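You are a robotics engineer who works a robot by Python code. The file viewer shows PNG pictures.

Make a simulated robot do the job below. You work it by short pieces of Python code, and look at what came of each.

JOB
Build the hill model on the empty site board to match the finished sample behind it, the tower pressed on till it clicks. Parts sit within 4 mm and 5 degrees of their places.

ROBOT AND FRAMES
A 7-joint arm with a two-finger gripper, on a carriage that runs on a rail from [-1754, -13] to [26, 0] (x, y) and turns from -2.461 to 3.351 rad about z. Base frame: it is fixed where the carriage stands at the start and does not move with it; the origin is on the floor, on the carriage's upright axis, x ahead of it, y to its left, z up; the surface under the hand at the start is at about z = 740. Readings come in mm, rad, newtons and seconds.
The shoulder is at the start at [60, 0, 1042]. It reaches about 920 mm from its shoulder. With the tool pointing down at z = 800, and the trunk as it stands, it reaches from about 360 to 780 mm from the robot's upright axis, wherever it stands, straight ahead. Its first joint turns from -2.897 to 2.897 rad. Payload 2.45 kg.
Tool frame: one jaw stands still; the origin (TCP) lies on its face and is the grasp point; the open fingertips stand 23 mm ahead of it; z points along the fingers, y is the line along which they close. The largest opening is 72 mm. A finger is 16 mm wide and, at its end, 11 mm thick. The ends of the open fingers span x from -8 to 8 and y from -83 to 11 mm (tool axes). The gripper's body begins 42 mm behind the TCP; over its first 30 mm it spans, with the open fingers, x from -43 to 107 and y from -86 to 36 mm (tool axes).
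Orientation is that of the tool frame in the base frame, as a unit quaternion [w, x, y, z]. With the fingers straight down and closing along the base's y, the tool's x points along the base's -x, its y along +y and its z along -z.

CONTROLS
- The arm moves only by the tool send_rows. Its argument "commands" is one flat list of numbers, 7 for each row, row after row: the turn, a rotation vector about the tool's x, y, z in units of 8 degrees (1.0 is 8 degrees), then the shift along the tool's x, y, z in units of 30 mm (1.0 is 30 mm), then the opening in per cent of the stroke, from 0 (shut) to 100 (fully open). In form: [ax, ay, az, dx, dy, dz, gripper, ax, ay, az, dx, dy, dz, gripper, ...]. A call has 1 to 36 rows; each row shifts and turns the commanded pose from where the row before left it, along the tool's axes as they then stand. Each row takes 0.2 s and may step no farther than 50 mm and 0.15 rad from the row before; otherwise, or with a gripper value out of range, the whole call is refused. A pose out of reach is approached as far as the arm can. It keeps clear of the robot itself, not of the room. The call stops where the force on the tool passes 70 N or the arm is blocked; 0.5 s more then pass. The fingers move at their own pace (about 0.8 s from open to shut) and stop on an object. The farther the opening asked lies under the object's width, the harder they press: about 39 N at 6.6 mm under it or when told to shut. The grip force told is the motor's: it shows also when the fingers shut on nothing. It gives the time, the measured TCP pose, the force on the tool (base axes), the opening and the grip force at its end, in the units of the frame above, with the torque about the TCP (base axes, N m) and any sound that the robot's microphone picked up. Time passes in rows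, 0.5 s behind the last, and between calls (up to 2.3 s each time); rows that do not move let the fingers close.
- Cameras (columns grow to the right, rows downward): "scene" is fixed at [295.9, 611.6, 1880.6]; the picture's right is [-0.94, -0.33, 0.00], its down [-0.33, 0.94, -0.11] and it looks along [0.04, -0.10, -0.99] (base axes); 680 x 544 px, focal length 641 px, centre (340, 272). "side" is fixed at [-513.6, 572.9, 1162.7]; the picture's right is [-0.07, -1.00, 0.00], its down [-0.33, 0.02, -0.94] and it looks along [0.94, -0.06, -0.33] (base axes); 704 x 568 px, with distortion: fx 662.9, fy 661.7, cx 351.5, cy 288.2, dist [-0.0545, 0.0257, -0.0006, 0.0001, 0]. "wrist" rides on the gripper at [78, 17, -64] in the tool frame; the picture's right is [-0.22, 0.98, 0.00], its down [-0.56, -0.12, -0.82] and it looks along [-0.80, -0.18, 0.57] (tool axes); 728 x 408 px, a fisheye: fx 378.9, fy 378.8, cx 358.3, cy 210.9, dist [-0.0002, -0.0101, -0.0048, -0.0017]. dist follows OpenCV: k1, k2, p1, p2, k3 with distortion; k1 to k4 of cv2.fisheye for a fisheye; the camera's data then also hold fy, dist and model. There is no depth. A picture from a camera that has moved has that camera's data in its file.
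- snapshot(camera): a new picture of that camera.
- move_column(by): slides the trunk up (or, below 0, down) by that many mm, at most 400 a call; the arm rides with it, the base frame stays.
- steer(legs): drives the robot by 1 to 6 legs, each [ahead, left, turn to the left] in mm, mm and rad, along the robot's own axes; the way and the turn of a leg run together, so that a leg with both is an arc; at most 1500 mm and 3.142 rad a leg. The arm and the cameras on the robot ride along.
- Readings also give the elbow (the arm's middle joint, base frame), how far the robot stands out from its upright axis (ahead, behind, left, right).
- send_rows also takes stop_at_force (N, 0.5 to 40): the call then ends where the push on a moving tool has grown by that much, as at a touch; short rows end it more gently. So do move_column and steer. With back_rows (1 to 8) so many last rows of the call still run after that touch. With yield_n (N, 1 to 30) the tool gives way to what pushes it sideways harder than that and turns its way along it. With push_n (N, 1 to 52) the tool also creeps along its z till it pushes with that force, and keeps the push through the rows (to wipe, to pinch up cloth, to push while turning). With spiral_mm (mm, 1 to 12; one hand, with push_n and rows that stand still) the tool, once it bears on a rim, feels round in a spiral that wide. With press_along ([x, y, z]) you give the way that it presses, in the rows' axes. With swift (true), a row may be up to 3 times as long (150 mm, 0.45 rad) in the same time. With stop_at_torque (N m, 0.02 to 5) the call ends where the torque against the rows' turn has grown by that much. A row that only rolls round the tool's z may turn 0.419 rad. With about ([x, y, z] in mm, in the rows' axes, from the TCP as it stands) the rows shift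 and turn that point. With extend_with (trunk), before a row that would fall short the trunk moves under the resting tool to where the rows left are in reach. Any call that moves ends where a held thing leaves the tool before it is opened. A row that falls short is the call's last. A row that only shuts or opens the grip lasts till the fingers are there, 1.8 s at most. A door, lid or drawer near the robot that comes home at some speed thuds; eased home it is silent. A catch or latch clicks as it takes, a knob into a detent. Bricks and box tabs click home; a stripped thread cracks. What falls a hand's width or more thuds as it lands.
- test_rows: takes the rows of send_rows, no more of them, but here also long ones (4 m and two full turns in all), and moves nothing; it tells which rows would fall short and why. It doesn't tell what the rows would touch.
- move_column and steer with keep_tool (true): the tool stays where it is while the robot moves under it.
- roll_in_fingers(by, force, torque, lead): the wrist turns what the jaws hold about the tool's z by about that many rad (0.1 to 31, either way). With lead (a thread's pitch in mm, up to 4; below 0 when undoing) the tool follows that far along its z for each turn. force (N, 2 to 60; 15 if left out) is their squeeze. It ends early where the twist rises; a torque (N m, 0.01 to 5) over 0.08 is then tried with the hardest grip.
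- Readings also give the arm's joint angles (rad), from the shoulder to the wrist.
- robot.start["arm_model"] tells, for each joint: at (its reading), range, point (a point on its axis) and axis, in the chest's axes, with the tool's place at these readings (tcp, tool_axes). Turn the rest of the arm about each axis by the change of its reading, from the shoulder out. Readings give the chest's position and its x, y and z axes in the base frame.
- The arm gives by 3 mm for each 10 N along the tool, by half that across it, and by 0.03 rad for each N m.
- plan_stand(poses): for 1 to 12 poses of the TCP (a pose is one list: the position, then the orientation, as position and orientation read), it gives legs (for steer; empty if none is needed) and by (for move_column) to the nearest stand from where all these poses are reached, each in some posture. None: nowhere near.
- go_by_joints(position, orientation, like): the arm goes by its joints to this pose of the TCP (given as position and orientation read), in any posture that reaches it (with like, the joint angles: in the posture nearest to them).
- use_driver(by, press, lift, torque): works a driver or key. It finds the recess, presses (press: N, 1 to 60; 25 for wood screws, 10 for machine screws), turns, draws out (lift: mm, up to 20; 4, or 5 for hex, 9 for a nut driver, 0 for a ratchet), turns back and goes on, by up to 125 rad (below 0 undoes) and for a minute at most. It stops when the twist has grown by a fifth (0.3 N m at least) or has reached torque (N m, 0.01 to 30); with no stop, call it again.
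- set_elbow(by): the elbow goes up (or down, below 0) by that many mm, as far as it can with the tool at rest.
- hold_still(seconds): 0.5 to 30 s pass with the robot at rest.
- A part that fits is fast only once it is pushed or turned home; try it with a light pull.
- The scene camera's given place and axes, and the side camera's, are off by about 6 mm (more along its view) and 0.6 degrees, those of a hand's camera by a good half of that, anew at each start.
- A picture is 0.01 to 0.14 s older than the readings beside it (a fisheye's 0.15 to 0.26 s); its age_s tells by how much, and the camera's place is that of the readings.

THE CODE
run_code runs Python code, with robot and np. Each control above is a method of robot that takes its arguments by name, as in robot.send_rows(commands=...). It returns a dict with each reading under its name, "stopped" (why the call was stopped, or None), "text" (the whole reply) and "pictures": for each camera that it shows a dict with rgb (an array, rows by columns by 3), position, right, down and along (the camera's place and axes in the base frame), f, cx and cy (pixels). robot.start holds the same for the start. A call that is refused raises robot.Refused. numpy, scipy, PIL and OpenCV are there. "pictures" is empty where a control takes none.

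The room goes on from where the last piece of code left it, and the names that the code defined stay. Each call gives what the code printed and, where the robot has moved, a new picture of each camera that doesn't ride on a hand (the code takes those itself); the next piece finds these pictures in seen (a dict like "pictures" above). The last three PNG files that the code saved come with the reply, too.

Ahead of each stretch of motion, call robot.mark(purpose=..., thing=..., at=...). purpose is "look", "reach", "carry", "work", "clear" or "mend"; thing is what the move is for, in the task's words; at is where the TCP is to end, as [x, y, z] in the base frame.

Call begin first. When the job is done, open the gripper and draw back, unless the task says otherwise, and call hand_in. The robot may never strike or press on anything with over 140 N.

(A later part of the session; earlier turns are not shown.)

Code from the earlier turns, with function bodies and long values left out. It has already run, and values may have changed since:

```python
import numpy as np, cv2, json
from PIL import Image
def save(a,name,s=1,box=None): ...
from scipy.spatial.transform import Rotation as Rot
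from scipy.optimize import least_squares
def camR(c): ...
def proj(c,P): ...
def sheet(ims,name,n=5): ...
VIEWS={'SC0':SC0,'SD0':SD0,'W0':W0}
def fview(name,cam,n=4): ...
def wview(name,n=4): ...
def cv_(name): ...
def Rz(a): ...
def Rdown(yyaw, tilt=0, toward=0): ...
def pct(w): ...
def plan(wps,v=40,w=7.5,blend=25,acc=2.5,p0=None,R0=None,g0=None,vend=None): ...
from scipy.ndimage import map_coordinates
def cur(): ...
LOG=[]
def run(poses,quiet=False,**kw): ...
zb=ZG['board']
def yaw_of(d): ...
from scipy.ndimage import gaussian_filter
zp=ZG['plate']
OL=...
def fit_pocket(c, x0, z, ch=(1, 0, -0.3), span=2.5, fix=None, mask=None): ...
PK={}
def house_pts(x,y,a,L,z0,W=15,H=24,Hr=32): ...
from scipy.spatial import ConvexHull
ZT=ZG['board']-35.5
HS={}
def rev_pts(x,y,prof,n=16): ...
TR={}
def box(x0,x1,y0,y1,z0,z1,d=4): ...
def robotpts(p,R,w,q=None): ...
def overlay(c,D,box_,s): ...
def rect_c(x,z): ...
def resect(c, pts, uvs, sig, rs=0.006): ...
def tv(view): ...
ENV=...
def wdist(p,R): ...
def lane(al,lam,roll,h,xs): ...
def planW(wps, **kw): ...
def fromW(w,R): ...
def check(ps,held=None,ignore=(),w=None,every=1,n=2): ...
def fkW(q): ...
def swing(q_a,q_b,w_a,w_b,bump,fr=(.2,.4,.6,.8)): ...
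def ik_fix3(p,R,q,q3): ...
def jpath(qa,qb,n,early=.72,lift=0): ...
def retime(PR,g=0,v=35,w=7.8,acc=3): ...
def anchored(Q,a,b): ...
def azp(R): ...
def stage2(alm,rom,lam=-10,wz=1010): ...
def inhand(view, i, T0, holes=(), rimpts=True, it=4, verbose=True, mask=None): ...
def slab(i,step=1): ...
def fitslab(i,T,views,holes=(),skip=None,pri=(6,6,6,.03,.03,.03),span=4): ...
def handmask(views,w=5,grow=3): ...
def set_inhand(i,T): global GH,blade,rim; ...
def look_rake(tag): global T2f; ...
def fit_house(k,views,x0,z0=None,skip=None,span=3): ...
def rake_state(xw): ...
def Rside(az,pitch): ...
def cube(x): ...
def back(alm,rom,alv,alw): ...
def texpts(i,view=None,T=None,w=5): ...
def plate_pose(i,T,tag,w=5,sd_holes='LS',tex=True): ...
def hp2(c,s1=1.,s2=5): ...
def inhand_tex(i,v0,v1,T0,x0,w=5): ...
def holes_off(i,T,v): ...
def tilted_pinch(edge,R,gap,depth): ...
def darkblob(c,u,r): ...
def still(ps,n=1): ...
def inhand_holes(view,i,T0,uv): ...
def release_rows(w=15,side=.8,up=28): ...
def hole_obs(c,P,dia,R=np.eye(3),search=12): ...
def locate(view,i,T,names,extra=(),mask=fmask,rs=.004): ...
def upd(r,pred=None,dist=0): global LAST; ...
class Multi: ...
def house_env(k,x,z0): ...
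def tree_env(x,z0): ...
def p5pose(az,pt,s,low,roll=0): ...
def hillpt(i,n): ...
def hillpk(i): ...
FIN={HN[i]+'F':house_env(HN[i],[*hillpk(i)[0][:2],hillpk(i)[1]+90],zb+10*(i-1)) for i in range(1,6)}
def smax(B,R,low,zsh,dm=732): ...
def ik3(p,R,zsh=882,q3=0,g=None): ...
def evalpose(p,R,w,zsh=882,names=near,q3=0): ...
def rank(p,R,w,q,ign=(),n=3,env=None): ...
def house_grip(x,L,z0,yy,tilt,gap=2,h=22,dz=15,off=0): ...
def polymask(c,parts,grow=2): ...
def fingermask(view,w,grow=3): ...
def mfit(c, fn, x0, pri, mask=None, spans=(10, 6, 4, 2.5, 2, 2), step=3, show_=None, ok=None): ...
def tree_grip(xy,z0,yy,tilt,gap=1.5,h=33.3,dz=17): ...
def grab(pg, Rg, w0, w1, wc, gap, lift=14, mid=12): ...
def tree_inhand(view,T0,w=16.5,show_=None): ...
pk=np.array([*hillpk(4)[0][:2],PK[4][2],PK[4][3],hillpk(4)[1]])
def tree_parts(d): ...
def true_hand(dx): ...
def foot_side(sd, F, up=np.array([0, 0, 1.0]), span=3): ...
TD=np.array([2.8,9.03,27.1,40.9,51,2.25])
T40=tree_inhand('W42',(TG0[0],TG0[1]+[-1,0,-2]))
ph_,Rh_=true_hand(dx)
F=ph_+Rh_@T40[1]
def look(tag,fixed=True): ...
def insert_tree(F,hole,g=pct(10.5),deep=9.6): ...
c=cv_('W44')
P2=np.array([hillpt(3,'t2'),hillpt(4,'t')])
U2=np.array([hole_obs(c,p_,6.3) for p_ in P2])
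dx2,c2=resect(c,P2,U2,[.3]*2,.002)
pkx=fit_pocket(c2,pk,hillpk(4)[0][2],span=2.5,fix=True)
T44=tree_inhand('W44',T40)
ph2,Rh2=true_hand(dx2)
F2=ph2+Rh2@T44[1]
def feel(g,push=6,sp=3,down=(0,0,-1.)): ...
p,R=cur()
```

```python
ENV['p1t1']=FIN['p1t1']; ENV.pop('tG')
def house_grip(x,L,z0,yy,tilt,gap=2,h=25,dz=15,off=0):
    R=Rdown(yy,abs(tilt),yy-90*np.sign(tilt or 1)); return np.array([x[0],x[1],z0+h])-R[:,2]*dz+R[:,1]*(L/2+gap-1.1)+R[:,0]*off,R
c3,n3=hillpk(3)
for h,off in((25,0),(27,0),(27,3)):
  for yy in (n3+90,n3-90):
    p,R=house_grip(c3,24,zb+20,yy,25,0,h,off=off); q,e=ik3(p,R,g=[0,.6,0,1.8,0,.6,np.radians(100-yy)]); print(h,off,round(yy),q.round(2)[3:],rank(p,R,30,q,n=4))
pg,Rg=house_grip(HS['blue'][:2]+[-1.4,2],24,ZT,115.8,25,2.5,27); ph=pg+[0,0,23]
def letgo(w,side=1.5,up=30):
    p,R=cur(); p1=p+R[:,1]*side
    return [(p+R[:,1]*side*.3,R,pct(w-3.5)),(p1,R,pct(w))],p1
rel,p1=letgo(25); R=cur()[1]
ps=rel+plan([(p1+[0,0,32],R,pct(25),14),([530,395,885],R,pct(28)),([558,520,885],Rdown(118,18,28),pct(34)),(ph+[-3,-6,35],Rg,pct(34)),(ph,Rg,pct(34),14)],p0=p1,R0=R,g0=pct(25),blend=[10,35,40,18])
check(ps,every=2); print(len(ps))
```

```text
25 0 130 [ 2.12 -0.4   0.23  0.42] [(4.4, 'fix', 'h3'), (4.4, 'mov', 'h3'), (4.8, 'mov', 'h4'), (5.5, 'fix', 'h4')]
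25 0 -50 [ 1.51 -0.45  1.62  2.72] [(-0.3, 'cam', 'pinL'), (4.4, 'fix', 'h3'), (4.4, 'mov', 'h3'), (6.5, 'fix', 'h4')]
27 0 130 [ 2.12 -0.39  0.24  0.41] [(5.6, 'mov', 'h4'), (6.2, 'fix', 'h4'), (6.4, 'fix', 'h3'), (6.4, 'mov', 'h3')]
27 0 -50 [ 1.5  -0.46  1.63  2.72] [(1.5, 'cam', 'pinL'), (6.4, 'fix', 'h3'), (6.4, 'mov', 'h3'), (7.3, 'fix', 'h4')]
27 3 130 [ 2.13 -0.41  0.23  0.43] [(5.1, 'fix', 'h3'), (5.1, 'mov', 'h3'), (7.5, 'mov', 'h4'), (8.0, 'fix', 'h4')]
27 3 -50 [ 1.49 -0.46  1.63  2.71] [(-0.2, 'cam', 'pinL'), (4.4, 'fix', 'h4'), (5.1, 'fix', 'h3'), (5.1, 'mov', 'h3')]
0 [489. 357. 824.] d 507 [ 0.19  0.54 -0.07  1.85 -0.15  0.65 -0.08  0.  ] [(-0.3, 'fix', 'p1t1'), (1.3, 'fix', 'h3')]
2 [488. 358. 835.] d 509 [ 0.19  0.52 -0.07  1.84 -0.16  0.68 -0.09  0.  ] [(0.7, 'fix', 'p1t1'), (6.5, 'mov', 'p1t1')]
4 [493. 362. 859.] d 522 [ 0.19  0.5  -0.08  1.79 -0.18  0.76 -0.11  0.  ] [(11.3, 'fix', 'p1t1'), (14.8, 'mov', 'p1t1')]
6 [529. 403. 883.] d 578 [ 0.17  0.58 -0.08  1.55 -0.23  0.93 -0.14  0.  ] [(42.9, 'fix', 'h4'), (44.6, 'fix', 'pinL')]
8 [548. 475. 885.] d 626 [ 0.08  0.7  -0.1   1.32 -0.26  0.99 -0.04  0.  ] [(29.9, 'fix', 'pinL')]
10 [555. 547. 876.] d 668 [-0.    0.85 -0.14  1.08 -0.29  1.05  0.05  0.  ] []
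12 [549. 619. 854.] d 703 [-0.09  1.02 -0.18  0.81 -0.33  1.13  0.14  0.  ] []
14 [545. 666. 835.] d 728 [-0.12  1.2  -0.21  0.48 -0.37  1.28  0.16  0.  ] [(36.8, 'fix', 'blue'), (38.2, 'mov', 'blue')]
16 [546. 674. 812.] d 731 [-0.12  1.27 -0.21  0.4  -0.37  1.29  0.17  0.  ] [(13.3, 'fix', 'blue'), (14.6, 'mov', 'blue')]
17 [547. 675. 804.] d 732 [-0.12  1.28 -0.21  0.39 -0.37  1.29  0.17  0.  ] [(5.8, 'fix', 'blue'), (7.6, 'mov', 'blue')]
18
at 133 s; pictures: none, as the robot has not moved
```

```python
pg,Rg=house_grip(HS['blue'][:2]+[-1.4,2],24,ZT,115.8,25,2.5,27,off=2); ph=pg-Rg[:,2]*24
ps=rel+plan([(p1+[0,0,32],R,pct(25),14),([530,395,885],R,pct(28)),([550,520,885],Rdown(118,18,28),pct(34)),(ph-Rg[:,2]*30+[0,-5,0],Rg,pct(34)),(ph,Rg,pct(34),14)],p0=p1,R0=R,g0=pct(25),blend=[10,35,40,18])
check(ps[-5:])
robot.mark(purpose='clear',thing='tree',at=ps[3][0].tolist()); r=run(ps[:2],quiet=True); assert r['width']>22
robot.mark(purpose='reach',thing='blue house',at=ph.tolist()); r=run(ps[2:]); look(46)
c=cv_('W46'); fm=fingermask('W46',34)
xB=mfit(c,lambda x:[house_pts(*x,24,ZT,15.3,25.3,35)],np.array(HS['blue'][:3])+[-1.4,2,0],np.array([8,8,8]),fm,show_='a.png'); save(VIEWS['W46']['rgb'],'b.png',2)
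```

```text
0 [530. 629. 841.] d 695 [-0.14  1.01 -0.22  0.88 -0.29  1.05  0.2   0.  ] []
1 [527. 653. 830.] d 707 [-0.16  1.08 -0.23  0.77 -0.3   1.09  0.23  0.  ] [(40.7, 'fix', 'blue'), (40.7, 'mov', 'blue')]
2 [529. 662. 821.] d 713 [-0.16  1.12 -0.24  0.7  -0.3   1.11  0.23  0.  ] [(29.9, 'fix', 'blue'), (29.9, 'mov', 'blue')]
3 [533. 667. 809.] d 718 [-0.15  1.16 -0.24  0.64 -0.31  1.13  0.23  0.  ] [(17.1, 'fix', 'blue'), (17.1, 'mov', 'blue')]
4 [536. 670. 802.] d 721 [-0.15  1.2  -0.24  0.6  -0.31  1.15  0.22  0.  ] [(8.3, 'fix', 'blue'), (9.0, 'mov', 'blue')]
t 137.7 p [538.3 669.8 800.7] z_ax [0.382, 0.179, -0.907] y_yaw 115.74 F [-0.2, -0.3, 0.4] T [0.03, 0.02, -0.02] w 33.1 g 0.0 stop None
   q [-0.14, 1.21, -0.22, 0.572, -0.335, 1.162, 0.222] chest z 882.8 {}
   rows 15 err [ 2.1  -0.15 -0.85] [-0.26 -0.05 -0.06]
  fit [559.34 664.22 121.56] n 97 med res 0.74 px
at 138 s; pictures: scene, side, a.png, b.png
```

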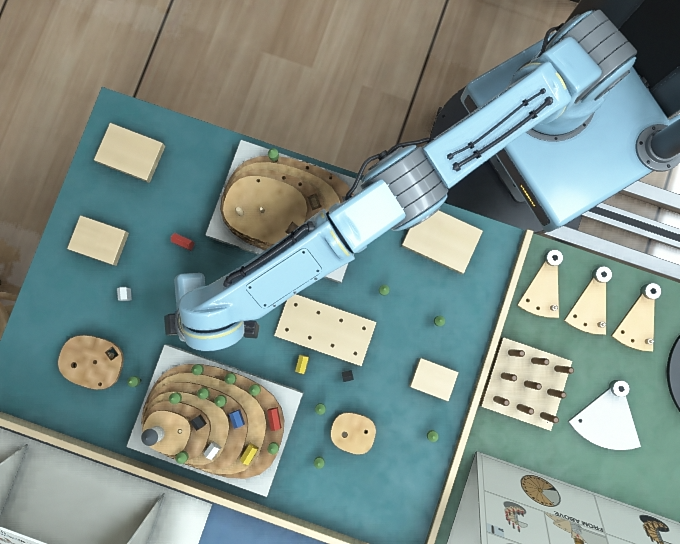

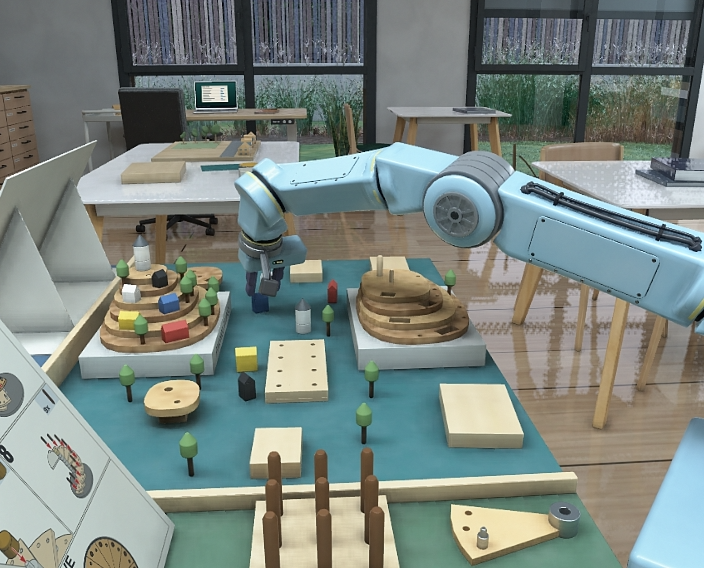

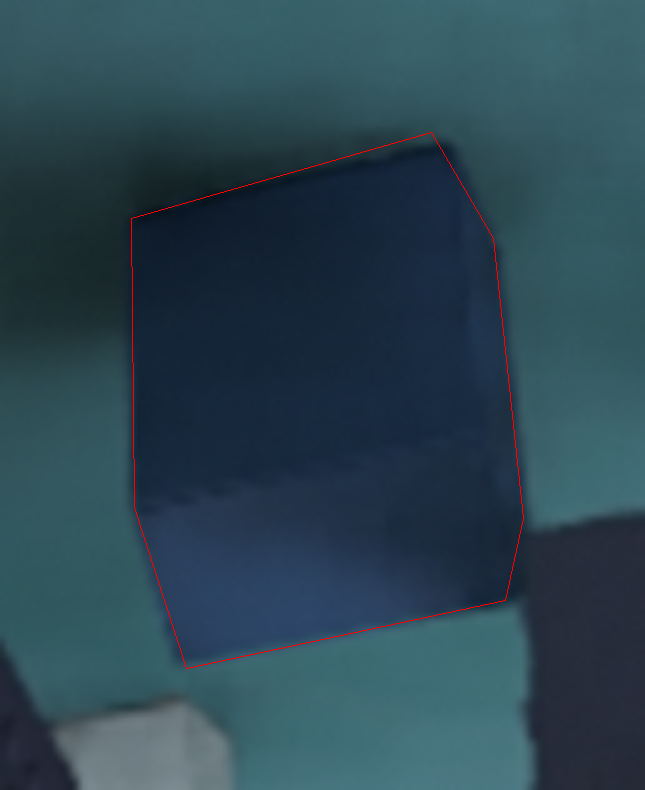

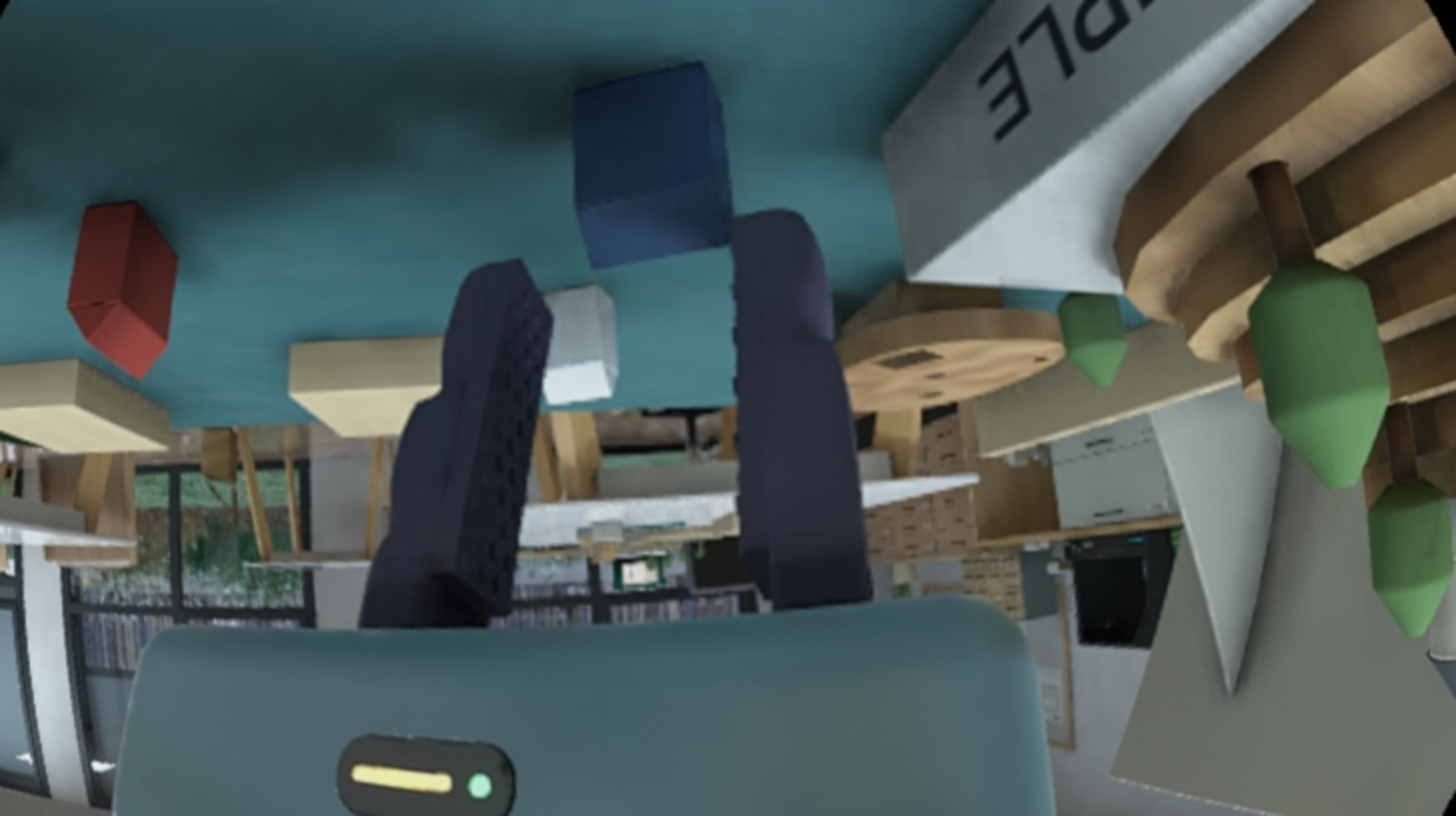

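```python
def bright(c,g=.5): c=dict(c); c['rgb']=(255*(c['rgb']/255.)**g).astype(np.uint8); return c
cb=bright(c)
x=mfit(cb,lambda x:[house_pts(*x[:3],x[4],ZT+x[3],*x[5:])],np.array([*xB[:2],117,0,24,15.2,25,34.5]),np.array([8,8,8,1,.5,.3,1,1]),fm,spans=(5,3,2,2),show_='a.png')
x=mfit(cb,lambda x:[house_pts(*x[:3],x[4],ZT+x[3],*x[5:])],x,np.array([8,8,8,1,.5,.3,1,1]),fm,spans=(2,1.5,1.5),show_='a.png')
D={k:np.array([[*p_,z] for p_ in pts for z in zs]) for k,pts,zs in[('s',[(565.9,714.9),(540,714.7),(565.7,740)],(ZT,zb))]}
D['p5']=np.vstack([np.c_[OL[5][:,:2],np.full(len(OL[5]),z)] for z in(760,zp)]); D['pk']=rect_c(PK[5],zp)
for k,P_ in enumerate(tree_parts(TD)): D[k]=P_+[*TR['H'][:2],ZT]
Image.fromarray(overlay(c,D,np.array([400,30,600,230]),5)).save('b.png')
```

```text
fit [558.36 664.18 117.4    1.01  24.95  15.25  25.59  34.41] n 98 med res 0.15 px
  fit [558.31 664.18 117.33   1.07  24.94  15.29  25.68  34.37] n 98 med res 0.10 px
at 138 s; pictures: a.png, b.png
```

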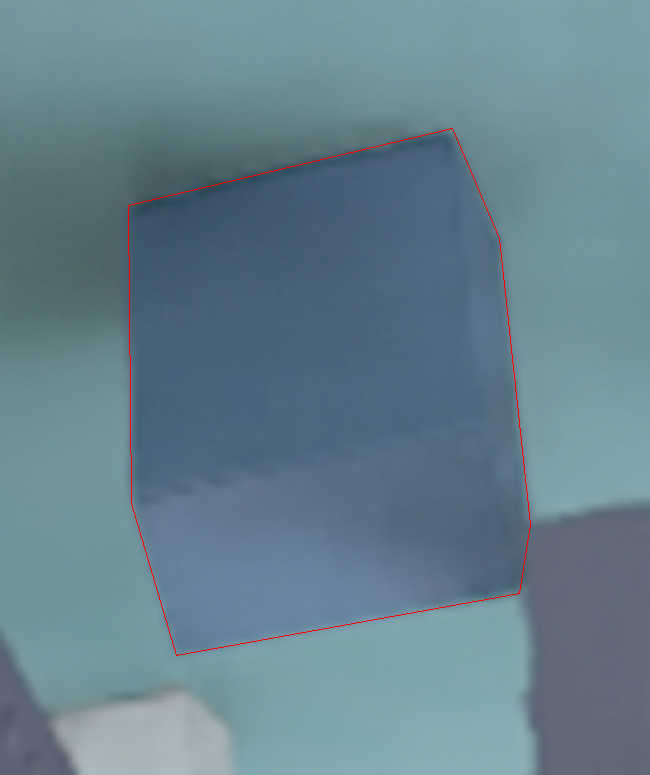

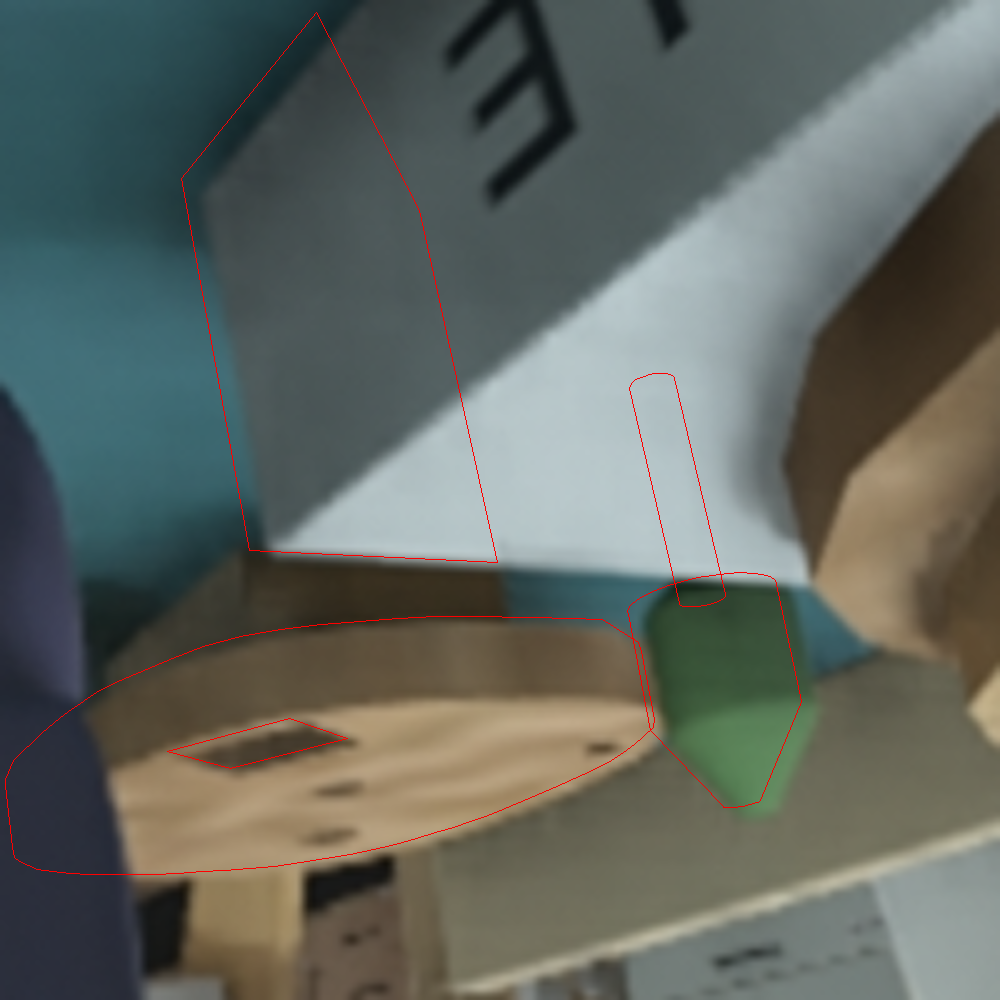

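```python
xB=x.copy(); LB=24.4
pg,Rg=house_grip(xB,LB,ZT+1,117.3,25,1.8,27,off=2); print(wdist(pg,Rg),(pg-cur()[0])@Rg)
def grab2(pg,Rg,w0,w1,wc,gap,mid=14):
    ya=Rg[:,1]; ps=plan([(pg-Rg[:,2]*mid,Rg,pct(w0),12),(pg,Rg,pct(w1),9)],blend=5)
    pc=pg-ya*(gap-.3); return ps+[(pg-ya*gap*.6,Rg,pct(w1-3.5)),(pc,Rg,pct(wc)),(pc,Rg,pct(wc))],pc
ps,pc=grab2(pg,Rg,33,30,16,1.8,mid=17)
robot.mark(purpose='reach',thing='blue house',at=pc.tolist()); r=run(ps); look(47,False)
def house_inhand(view,T0,dims,w,show_=None,pri=(2,.3,2,.005,.02,.005)):
    c=bright(tv(view)); HP=house_pts(0,0,0,dims[0],0,*dims[1:])
    def TT(x): Q=Rot.from_rotvec(x[3:]).as_matrix(); m=T0[0]@[0,0,25]+T0[1]; return Q@T0[0],Q@(T0[1]-m)+m+x[:3]
    fm=polymask(c,[box(-8,8,1,14,-42,23,8),box(-8,8,-w-13,-w,-42,23,8)],4)
    x=mfit(c,lambda x:[HP@TT(x)[0].T+TT(x)[1]],np.zeros(6),np.array(pri),fm,spans=(6,4,2,2),show_=show_); T=TT(x); print('  base in tool',T[1],'was',T0[1]); return T
p,R=cur(); TB0=(R.T@Rz(117.3),(np.array([*xB[:2],ZT+1])-pg)@Rg+[0,1.8,0]); dB=xB[4:8]
TB=house_inhand('W47',TB0,dB,r['width'],'a.png')
```

```text
724.7298991160792 [ 1.28 -1.91 21.91]
t 140.4 p [545.8 669.1 779.5] z_ax [0.374, 0.191, -0.908] y_yaw 117.12 F [-0.1, 0.4, -0.2] T [0.0, 0.0, 0.01] w 24.0 g 31.8 stop None
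   q [-0.12, 1.244, -0.201, 0.555, -0.321, 1.127, 0.201] chest z 882.8 {}
   rows 7 err [-0.04 -1.47 -1.3 ] [-0.12  0.13 -0.18]
  fit [-0.72 -0.73 -0.28 -0.    0.    0.  ] n 69 med res 0.21 px
  base in tool [  8.77 -11.82  39.16] was [  9.41 -11.1   39.47]
at 141 s; pictures: scene, side, a.png
```

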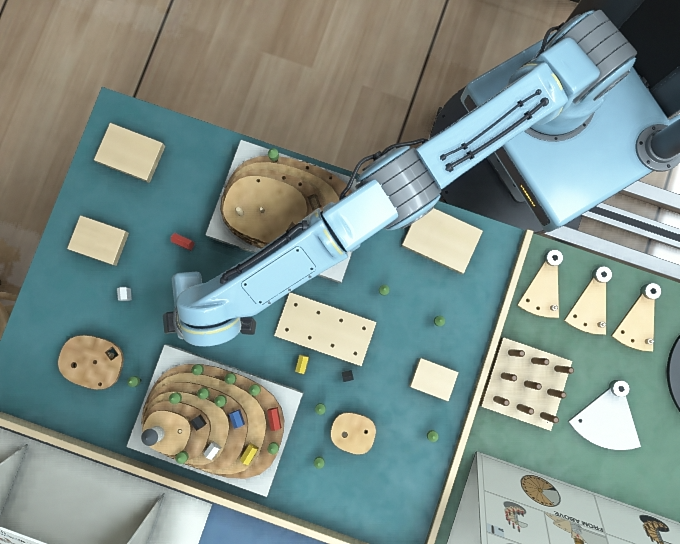

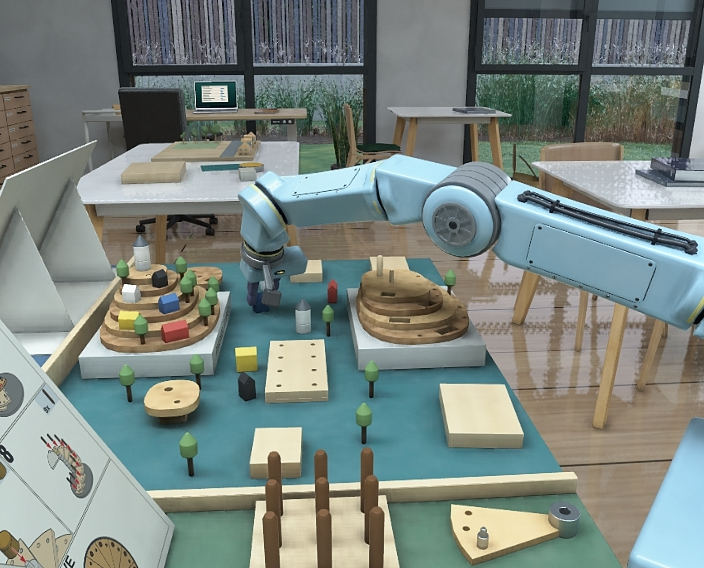

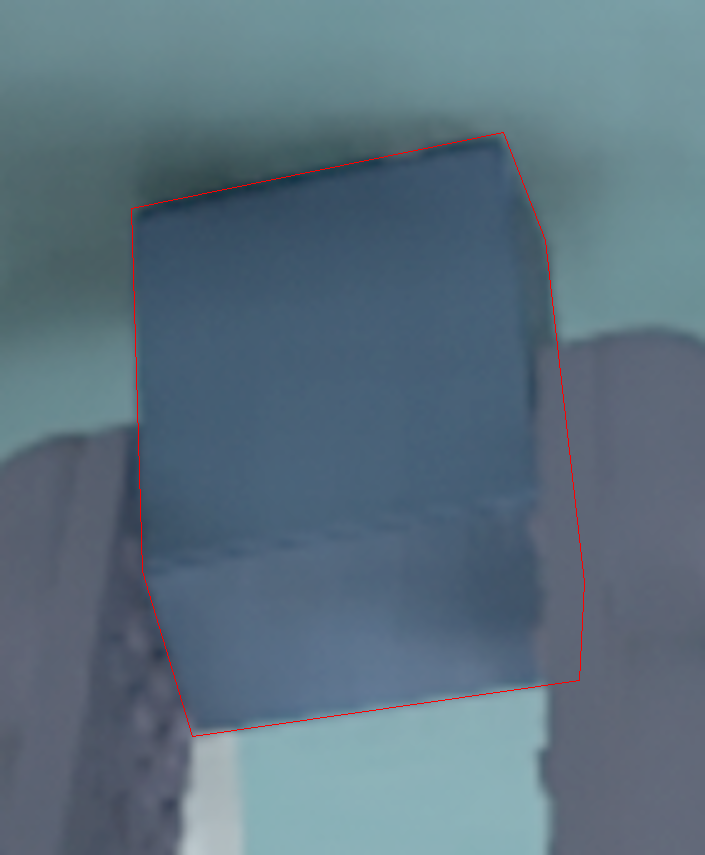

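```python
def seat(Tin,base,yaw):
    # hand pose that stands the held thing upright with its base here
    R=Rz(yaw)@Tin[0].T; return np.array(base,float)-R@Tin[1],R
pt,Rt=seat(TB,c3+[0,0,5],n3+90); pt=pt-[1.5,0,-.6]
heldH=box(-12.5,12.5,-7.6,7.6,0,34,3)@TB[0].T+TB[1]; p,R=cur(); g=pct(16)
ps=plan([(p+[-14,-8,42],R,g,22),([462,560,885],Rz(3)@R,g),([405,455,888],Rz(-2)@Rt,g),(pt+[-2,-2,26],Rt,g,24),(pt,Rt,g,12)],blend=[20,40,30,12])
check(ps,heldH,('blue',),w=24,every=1)
```

```text
0 [542. 668. 791.] d 721 [-0.13  1.21 -0.2   0.6  -0.32  1.12  0.2   0.  ] [(12.2, 'held', 'table'), (27.2, 'fix', 'table')]
1 [536. 664. 811.] d 716 [-0.14  1.15 -0.2   0.66 -0.32  1.11  0.21  0.  ] [(31.3, 'held', 'table'), (37.6, 'fix', 'sample')]
2 [527. 654. 826.] d 705 [-0.15  1.07 -0.2   0.78 -0.31  1.06  0.22  0.  ] []
3 [510. 630. 842.] d 678 [-0.17  0.95 -0.2   1.   -0.3   0.94  0.25  0.  ] [(43.2, 'held', 'tower')]
4 [490. 602. 859.] d 648 [-0.18  0.83 -0.19  1.2  -0.29  0.85  0.27  0.  ] [(27.7, 'held', 'tower'), (42.0, 'fix', 'tower')]
5 [471. 573. 875.] d 618 [-0.19  0.72 -0.19  1.36 -0.28  0.78  0.28  0.  ] [(40.4, 'held', 'tower')]
6 [453. 542. 884.] d 585 [-0.19  0.62 -0.19  1.52 -0.27  0.7   0.27  0.  ] [(39.8, 'held', 'h4')]
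7 [434. 509. 886.] d 548 [-0.18  0.53 -0.17  1.68 -0.26  0.61  0.26  0.  ] [(31.7, 'held', 'h4'), (41.7, 'held', 'h3')]
8 [416. 476. 887.] d 512 [-0.15  0.45 -0.15  1.82 -0.25  0.52  0.24  0.  ] [(32.7, 'held', 'h4'), (38.3, 'held', 'pinS')]
9 [404. 451. 886.] d 486 [-0.13  0.4  -0.14  1.92 -0.24  0.46  0.22  0.  ] [(31.2, 'held', 'h4'), (41.2, 'held', 'h3')]
10 [396. 430. 882.] d 464 [-0.11  0.36 -0.13  2.   -0.22  0.41  0.2   0.  ] [(27.6, 'held', 'h4'), (37.6, 'held', 'h3')]
11 [389. 411. 877.] d 444 [-0.08  0.33 -0.12  2.07 -0.21  0.36  0.18  0.  ] [(22.6, 'held', 'h4'), (32.3, 'held', 'h3')]
12 [388. 405. 869.] d 436 [-0.07  0.33 -0.11  2.1  -0.2   0.33  0.18  0.  ] [(16.5, 'held', 'h4'), (24.4, 'held', 'h3')]
13 [388. 406. 858.] d 433 [-0.07  0.35 -0.11  2.11 -0.19  0.29  0.2   0.  ] [(8.1, 'held', 'h4'), (13.5, 'held', 'h3')]
14 [389. 406. 850.] d 432 [-0.07  0.37 -0.12  2.12 -0.19  0.26  0.21  0.  ] [(5.6, 'held', 'h3'), (6.5, 'held', 'h4')]
at 141 s; pictures: none, as the robot has not moved
```

```python
robot.mark(purpose='carry',thing='blue house',at=pt.tolist()); r=run(ps); look(48); ENV.pop('blue')
TB=house_inhand('W48',TB,dB,24)
c=cv_('W48'); D={'pk':rect_c([*c3[:2],PK[3][2],PK[3][3],n3],c3[2])}
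for k in((3,'t1'),(3,'t2'),(4,'t'),(1,'t2'),(1,'t3')): D[k]=rev_pts(*hillpt(*k)[:2],[(3.15,hillpt(*k)[2])])
D['p4']=rect_c(pk,815.56)
Image.fromarray(overlay(c,D,np.array([130,0,600,230]),3)).save('a.png'); print(PK[3])
```

```text
t 144.4 p [387.6 405.  850.9] z_ax [0.33, 0.271, -0.904] y_yaw 129.40 F [-0.6, -1.2, -0.8] T [-0.03, 0.01, 0.03] w 24.0 g 31.3 stop None
   q [-0.073, 0.368, -0.12, 2.122, -0.175, 0.255, 0.202] chest z 882.8 {}
   rows 15 err [-1.26 -1.33  0.59] [ 0.14 -0.06 -0.41]
  fit [ 0.84  0.09 -0.81 -0.   -0.06  0.01] n 69 med res 0.18 px
  base in tool [  8.3  -11.65  38.91] was [  8.77 -11.82  39.16]
[686.88 552.87  16.44  25.13  39.84]
at 145 s; pictures: scene, side, a.png
```

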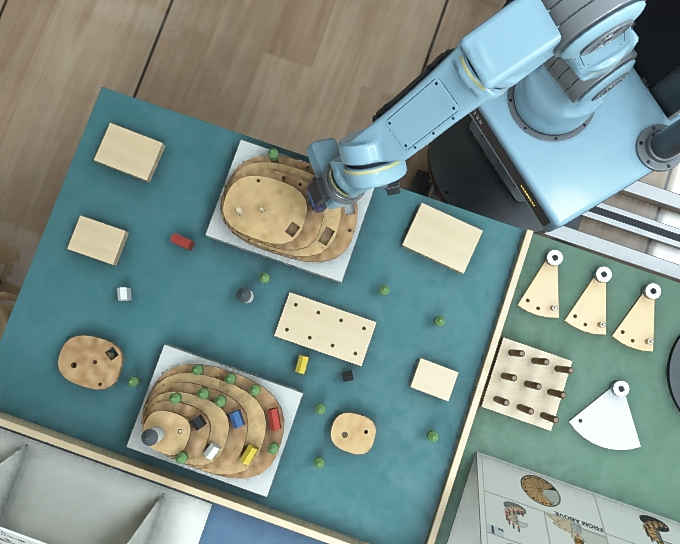

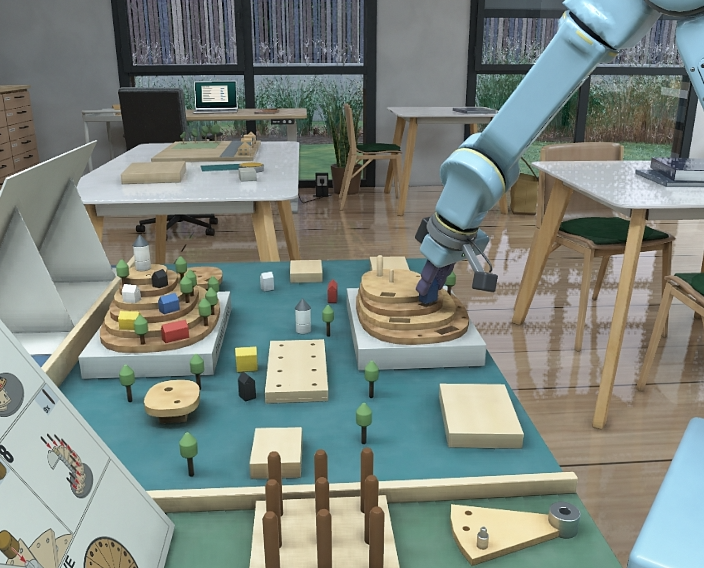

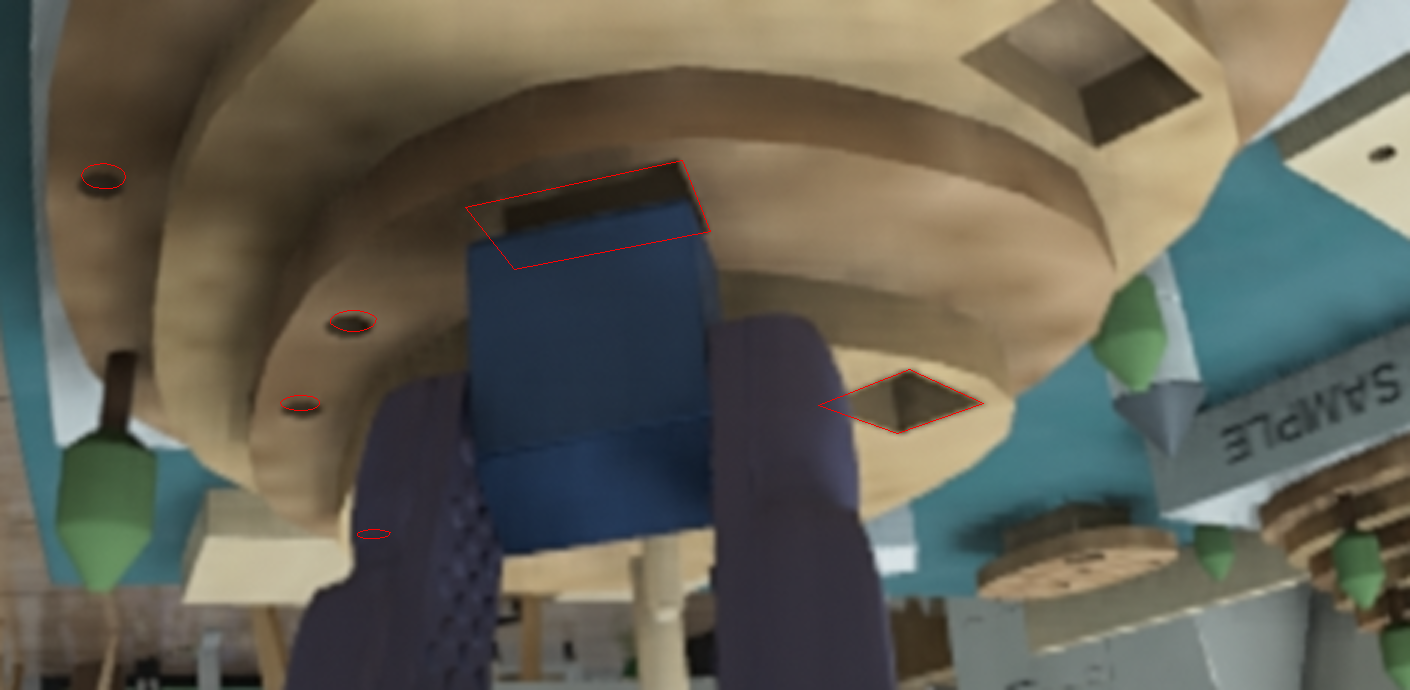

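```python
def pkrect(i): c_,n_=hillpk(i); return np.array([*c_[:2],PK[i][2],PK[i][3],n_]),c_[2]
def resect2(view,holes,pockets,mask=None,rs=.005,extra=()):
    # true pose of the hand from holes and pocket rims of the hill
    c=cv_(view); cb=bright(c); P=np.array([hillpt(*k) for k in holes]).reshape(-1,3); U=np.array([hole_obs(cb,p_,6.3) for p_ in P]).reshape(-1,2)
    def mk(x):
        Q=Rot.from_rotvec(x[3:]).as_matrix(); c2=dict(c); c2['position']=c['tp']+x[:3]+Q@(np.array(c['position'])-c['tp']); c2['right'],c2['down'],c2['along']=camR(c)@Q.T; return c2
    pri=lambda x:np.append(x[:3]/3,x[3:]/rs); x=np.zeros(6)
    if len(P): x=least_squares(lambda x:np.append((proj(mk(x),P)-U).ravel()/.4,pri(x)),x,loss='soft_l1').x
    im=gaussian_filter(cb['rgb'].astype(float).sum(2),.6); H,W=im.shape
    for sp_ in (4,2.5,2):
        c2=mk(x); E=[]
        for C in [rect_c(*pkrect(i)) for i in pockets]+list(extra):
            for a,b in zip(C,np.roll(C,-1,0)):
                for f in np.linspace(.15,.85,6):
                    X=a+f*(b-a); u,u2=proj(c2,np.array([X,X+.01*(b-a)])); d=(u2-u)/np.linalg.norm(u2-u); n=np.array([d[1],-d[0]])
                    if not(4<u[0]<W-5 and 4<u[1]<H-5) or (mask is not None and mask[int(u[1]),int(u[0])]): continue
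                    s=np.arange(-sp_,sp_+.01,.2); Uu=u+s[:,None]*n; g=np.abs(np.gradient(gaussian_filter(map_coordinates(im,[Uu[:,1],Uu[:,0]],order=1),2))); w=np.clip(g-.6*g.max(),0,None)
                    if g.max()>1.5: E.append((X,n,u+n*(w*s).sum()/w.sum()))
        if not E: break
        X_,N_,U_=[np.array(z) for z in zip(*E)]
        x=least_squares(lambda x:np.concatenate([(proj(mk(x),P)-U).ravel()/.4 if len(P) else [],((proj(mk(x),X_)-U_)*N_).sum(1)/1.2,pri(x)]),x,loss='soft_l1').x
    c2=mk(x); print('  hand off',x[:3],np.degrees(x[3:]),'holes',(proj(c2,P)-U).round(1).ravel().tolist() if len(P) else '','rims %d med %.2f'%(len(E),np.median(np.abs(((proj(c2,X_)-U_)*N_).sum(1)))) if E else '')
    return x,c2
def heldmask(view,w,held): return polymask(tv(view),[box(-8,8,0,14,-42,23,8),box(-8,8,-w-13,-w+1,-42,23,8),held],4)
HPB=house_pts(0,0,0,dB[0],0,*dB[1:]); mk_=heldmask('W48',24,HPB@TB[0].T+TB[1])
dx,c2=resect2('W48',[(3,'t1'),(3,'t2'),(1,'t2')],[2,3,4],mk_)
ph_,Rh_=true_hand(dx); TB47=house_inhand('W47',TB0,dB,24); TB48=house_inhand('W48',TB47,dB,24,pri=(1,.3,1,.003,.005,.003))
for T_ in (TB47,TB48,TB): print('base',ph_+Rh_@T_[1]-c3,'yaw',yaw_of(Rh_@T_[0][:,0])-n3-90,'up',Rh_@T_[0][:,2])
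Hw=(HPB@TB47[0].T+TB47[1])@Rh_.T+ph_; ims=[]
for v,s_ in(('SD48',14),('SC48',14)):
    cc=cv_(v); u=proj(cc,c3+[0,0,15])[0].astype(int); ims.append(overlay(cc,{'h':Hw,'p':rect_c(*pkrect(3)),'p4':rect_c(*pkrect(4))},np.array([u[0]-24,u[1]-24,u[0]+24,u[1]+24]),s_))
sheet(ims,'a.png',2)
sheet([overlay(bright(tv(v)),{'h':HPB@TB47[0].T+TB47[1]},np.array([270,50,390,200]),5) for v in('W47','W48')],'b.png',2)
```

```text
hand off [ 0.53  1.05 -0.51] [ 0.16  0.3  -0.94] holes [0.7, -0.0, -0.4, -0.0, -0.2, -0.2] rims 46 med 0.36
  fit [-0.72 -0.73 -0.28 -0.    0.    0.  ] n 69 med res 0.21 px
  base in tool [  8.77 -11.82  39.16] was [  9.41 -11.1   39.47]
  fit [-0.31 -0.06  0.34 -0.   -0.    0.  ] n 68 med res 0.25 px
  base in tool [  8.35 -11.82  39.54] was [  8.77 -11.82  39.16]
base [-1.66  0.47  5.2 ] yaw -1.0784153199080748 up [ 0. -0.  1.]
base [-1.24  0.8   5.03] yaw -1.0853029867438835 up [ 0.   -0.01  1.  ]
base [-1.52  0.8   5.62] yaw -1.3294372717545144 up [-0.04 -0.04  1.  ]
at 145 s; pictures: a.png, b.png
```

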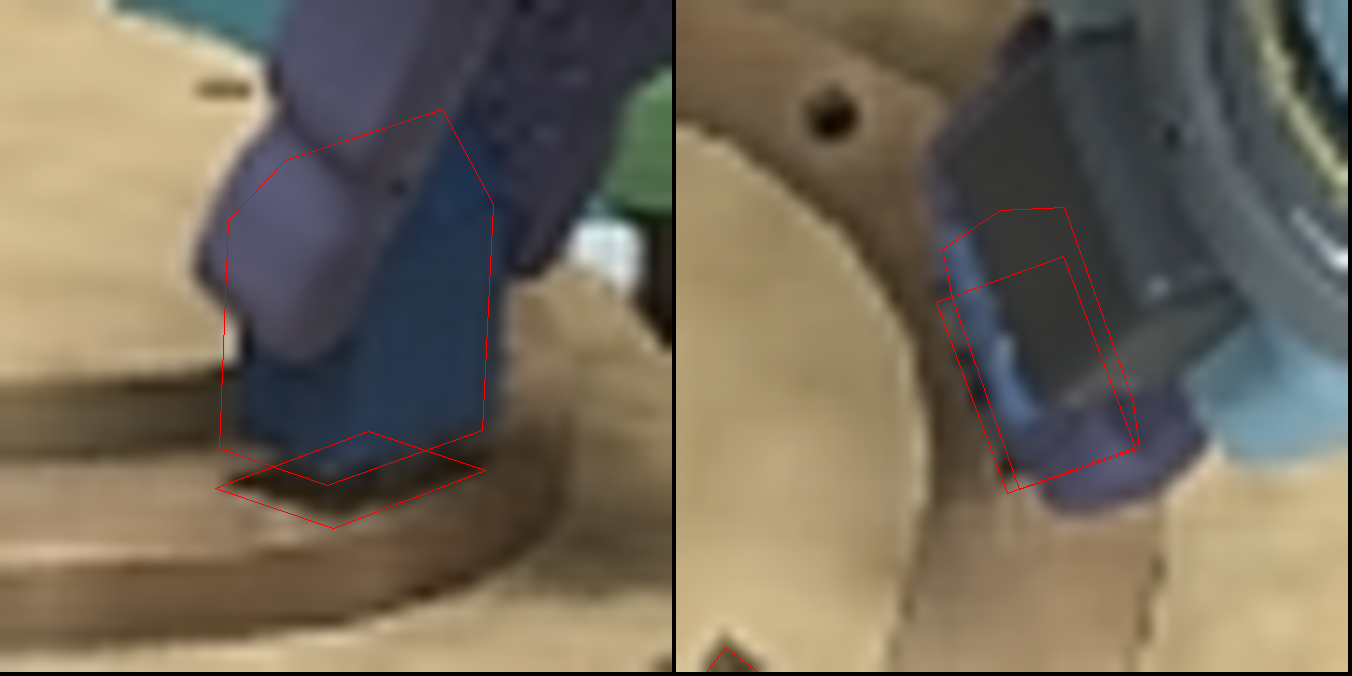

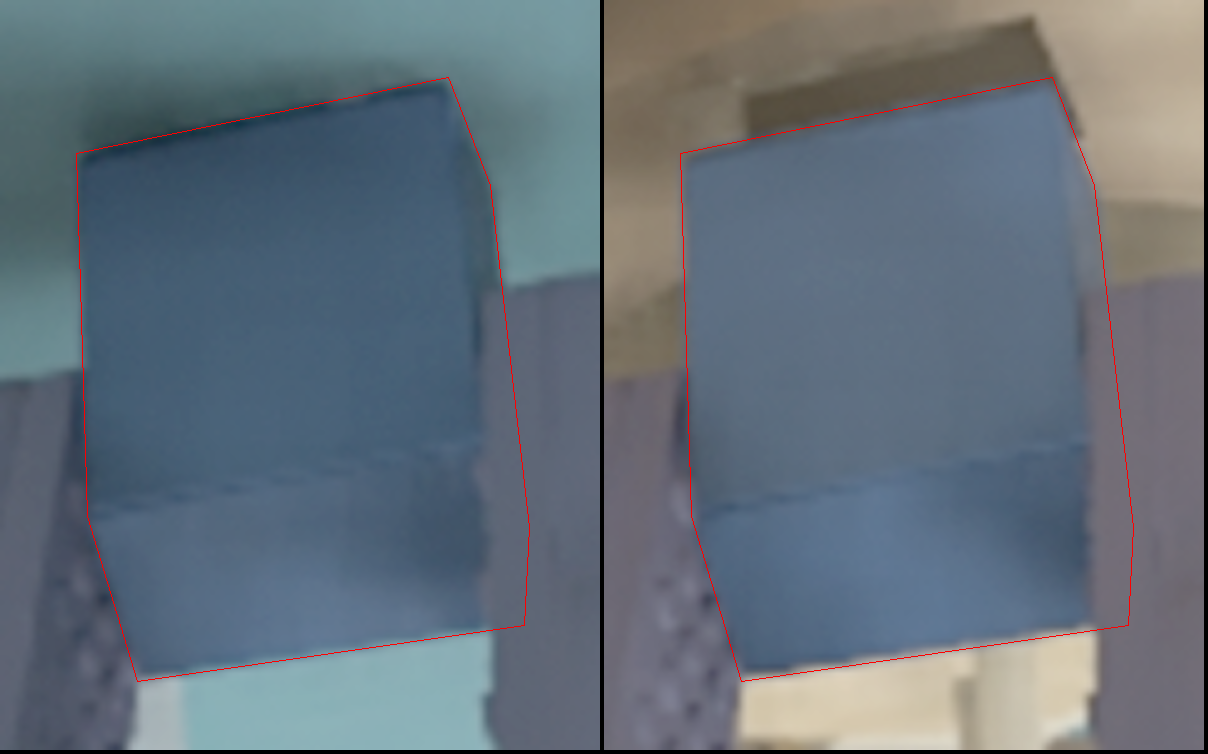

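```python
def medges(c,im,parts,sp_,mask,step):
    H,W=im.shape[:2]; ms=[polymask(c,[P],2) for P in parts]; Mz=[]
    for k,P in enumerate(parts):
        uv=proj(c,P); hv=ConvexHull(uv).vertices
        for a,b in zip(hv,np.roll(hv,-1)):
            d=uv[b]-uv[a]; l=np.linalg.norm(d); n=np.array([d[1],-d[0]])/l; m=max(1,int(l/step))
            for f in (np.arange(m)+.5)/m:
                u=proj(c,P[a]+f*(P[b]-P[a]))[0]; iu,iv=int(round(u[0])),int(round(u[1]))
                if not(1<iu<W-2 and 1<iv<H-2) or (mask is not None and mask[iv,iu]) or any(ms[j][iv,iu] for j in range(len(parts)) if j!=k): continue
                s=np.arange(-sp_,sp_+.01,.1); U=u+s[:,None]*n
                pr=np.stack([gaussian_filter(map_coordinates(im[...,j],[U[:,1],U[:,0]],order=1,mode='nearest'),3) for j in range(3)],1); g=np.linalg.norm(np.gradient(pr,axis=0),axis=1); j=g.argmax()
                w=np.clip(g-.6*g.max(),0,None)*(np.abs(s-s[j])<2)
                if w.sum()>0: Mz.append((k,a,b,f,n,u+n*(w*s).sum()/w.sum(),min(1,g.max()/.5)*np.sqrt(l/m/step)))
    return [np.array(z) for z in zip(*Mz)]
def mvfit(cams,masks,fn,x0,pri,spans=(1,.7,.5,.5)):
    x=np.array(x0,float); ims=[gaussian_filter(c['rgb'].astype(float),(.4,.4,0)) for c in cams]
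    for k in spans:
        E=[medges(c,im,fn(x),max(1.6,4*k) if 'tp' in c and c['rgb'].shape[0]==408 else max(1.5,2.5*k),m,4 if c['rgb'].shape[0]==408 else 1.2) for c,im,m in zip(cams,ims,masks)]
        def res(x):
            ps_=fn(x); o=np.cumsum([0]+[len(P) for P in ps_]); P=np.vstack(ps_)
            return [((proj(c,P[e[1]+o[e[0]]]*(1-e[3][:,None])+P[e[2]+o[e[0]]]*e[3][:,None])-e[5])*e[4]).sum(1)*e[6] if e else np.zeros(0) for c,e in zip(cams,E)]
        x=least_squares(lambda x:np.append(np.concatenate(res(x))/.4,(x-x0)/pri),x,loss='soft_l1').x
    print('  mv',x.round(2),[(len(r_),round(float(np.median(np.abs(r_))),2)) for r_ in res(x) if len(r_)]); return x
def handmask2(c,p,R,w,grow=1,parts=('fix','mov','body','dark','flange','cam','block','drum')):
    D=robotpts(p,R,w); return polymask(c,[D[k] for k in parts],grow)
sd=cv_('SD48'); D=robotpts(ph_,Rh_,24); msd=polymask(sd,[D['fix']],1)
b0=ph_+Rh_@TB47[1]; fm=polymask(tv('W48'),[box(-8,8,1,14,-42,23,8),box(-8,8,-37,-24,-42,23,8)],4)
xh=mvfit([c2,sd],[fm,msd],lambda x:[house_pts(x[0],x[1],x[3],x[4],x[2],*x[5:])],np.array([*(b0+[-1.3,-1.1,.8]),n3+89,24.3,15,25,34]),np.array([3,3,3,1,.4,.3,1,1]))
print(xh[:3]-c3,xh[3]-n3-90)
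Hw=house_pts(xh[0],xh[1],xh[3],xh[4],xh[2],*xh[5:]); ims=[]
for v,s_ in(('SD48',14),('SC48',14)):
    cc=cv_(v); u=proj(cc,c3+[0,0,15])[0].astype(int); ims.append(overlay(cc,{'h':Hw,'p':rect_c(*pkrect(3))},np.array([u[0]-24,u[1]-24,u[0]+24,u[1]+24]),s_))
sheet(ims,'a.png',2); Image.fromarray(overlay(bright(c2),{'h':Hw,'p':rect_c(*pkrect(3))},np.array([270,40,390,120]),10)).save('b.png')
```

```text
mv [401.02 401.99 812.37 125.79  24.96  14.98  25.05  33.17] [(52, 0.22), (39, 0.13)]
[-3.6  -0.81  6.82] -4.076832920927359
at 145 s; pictures: a.png, b.png
```

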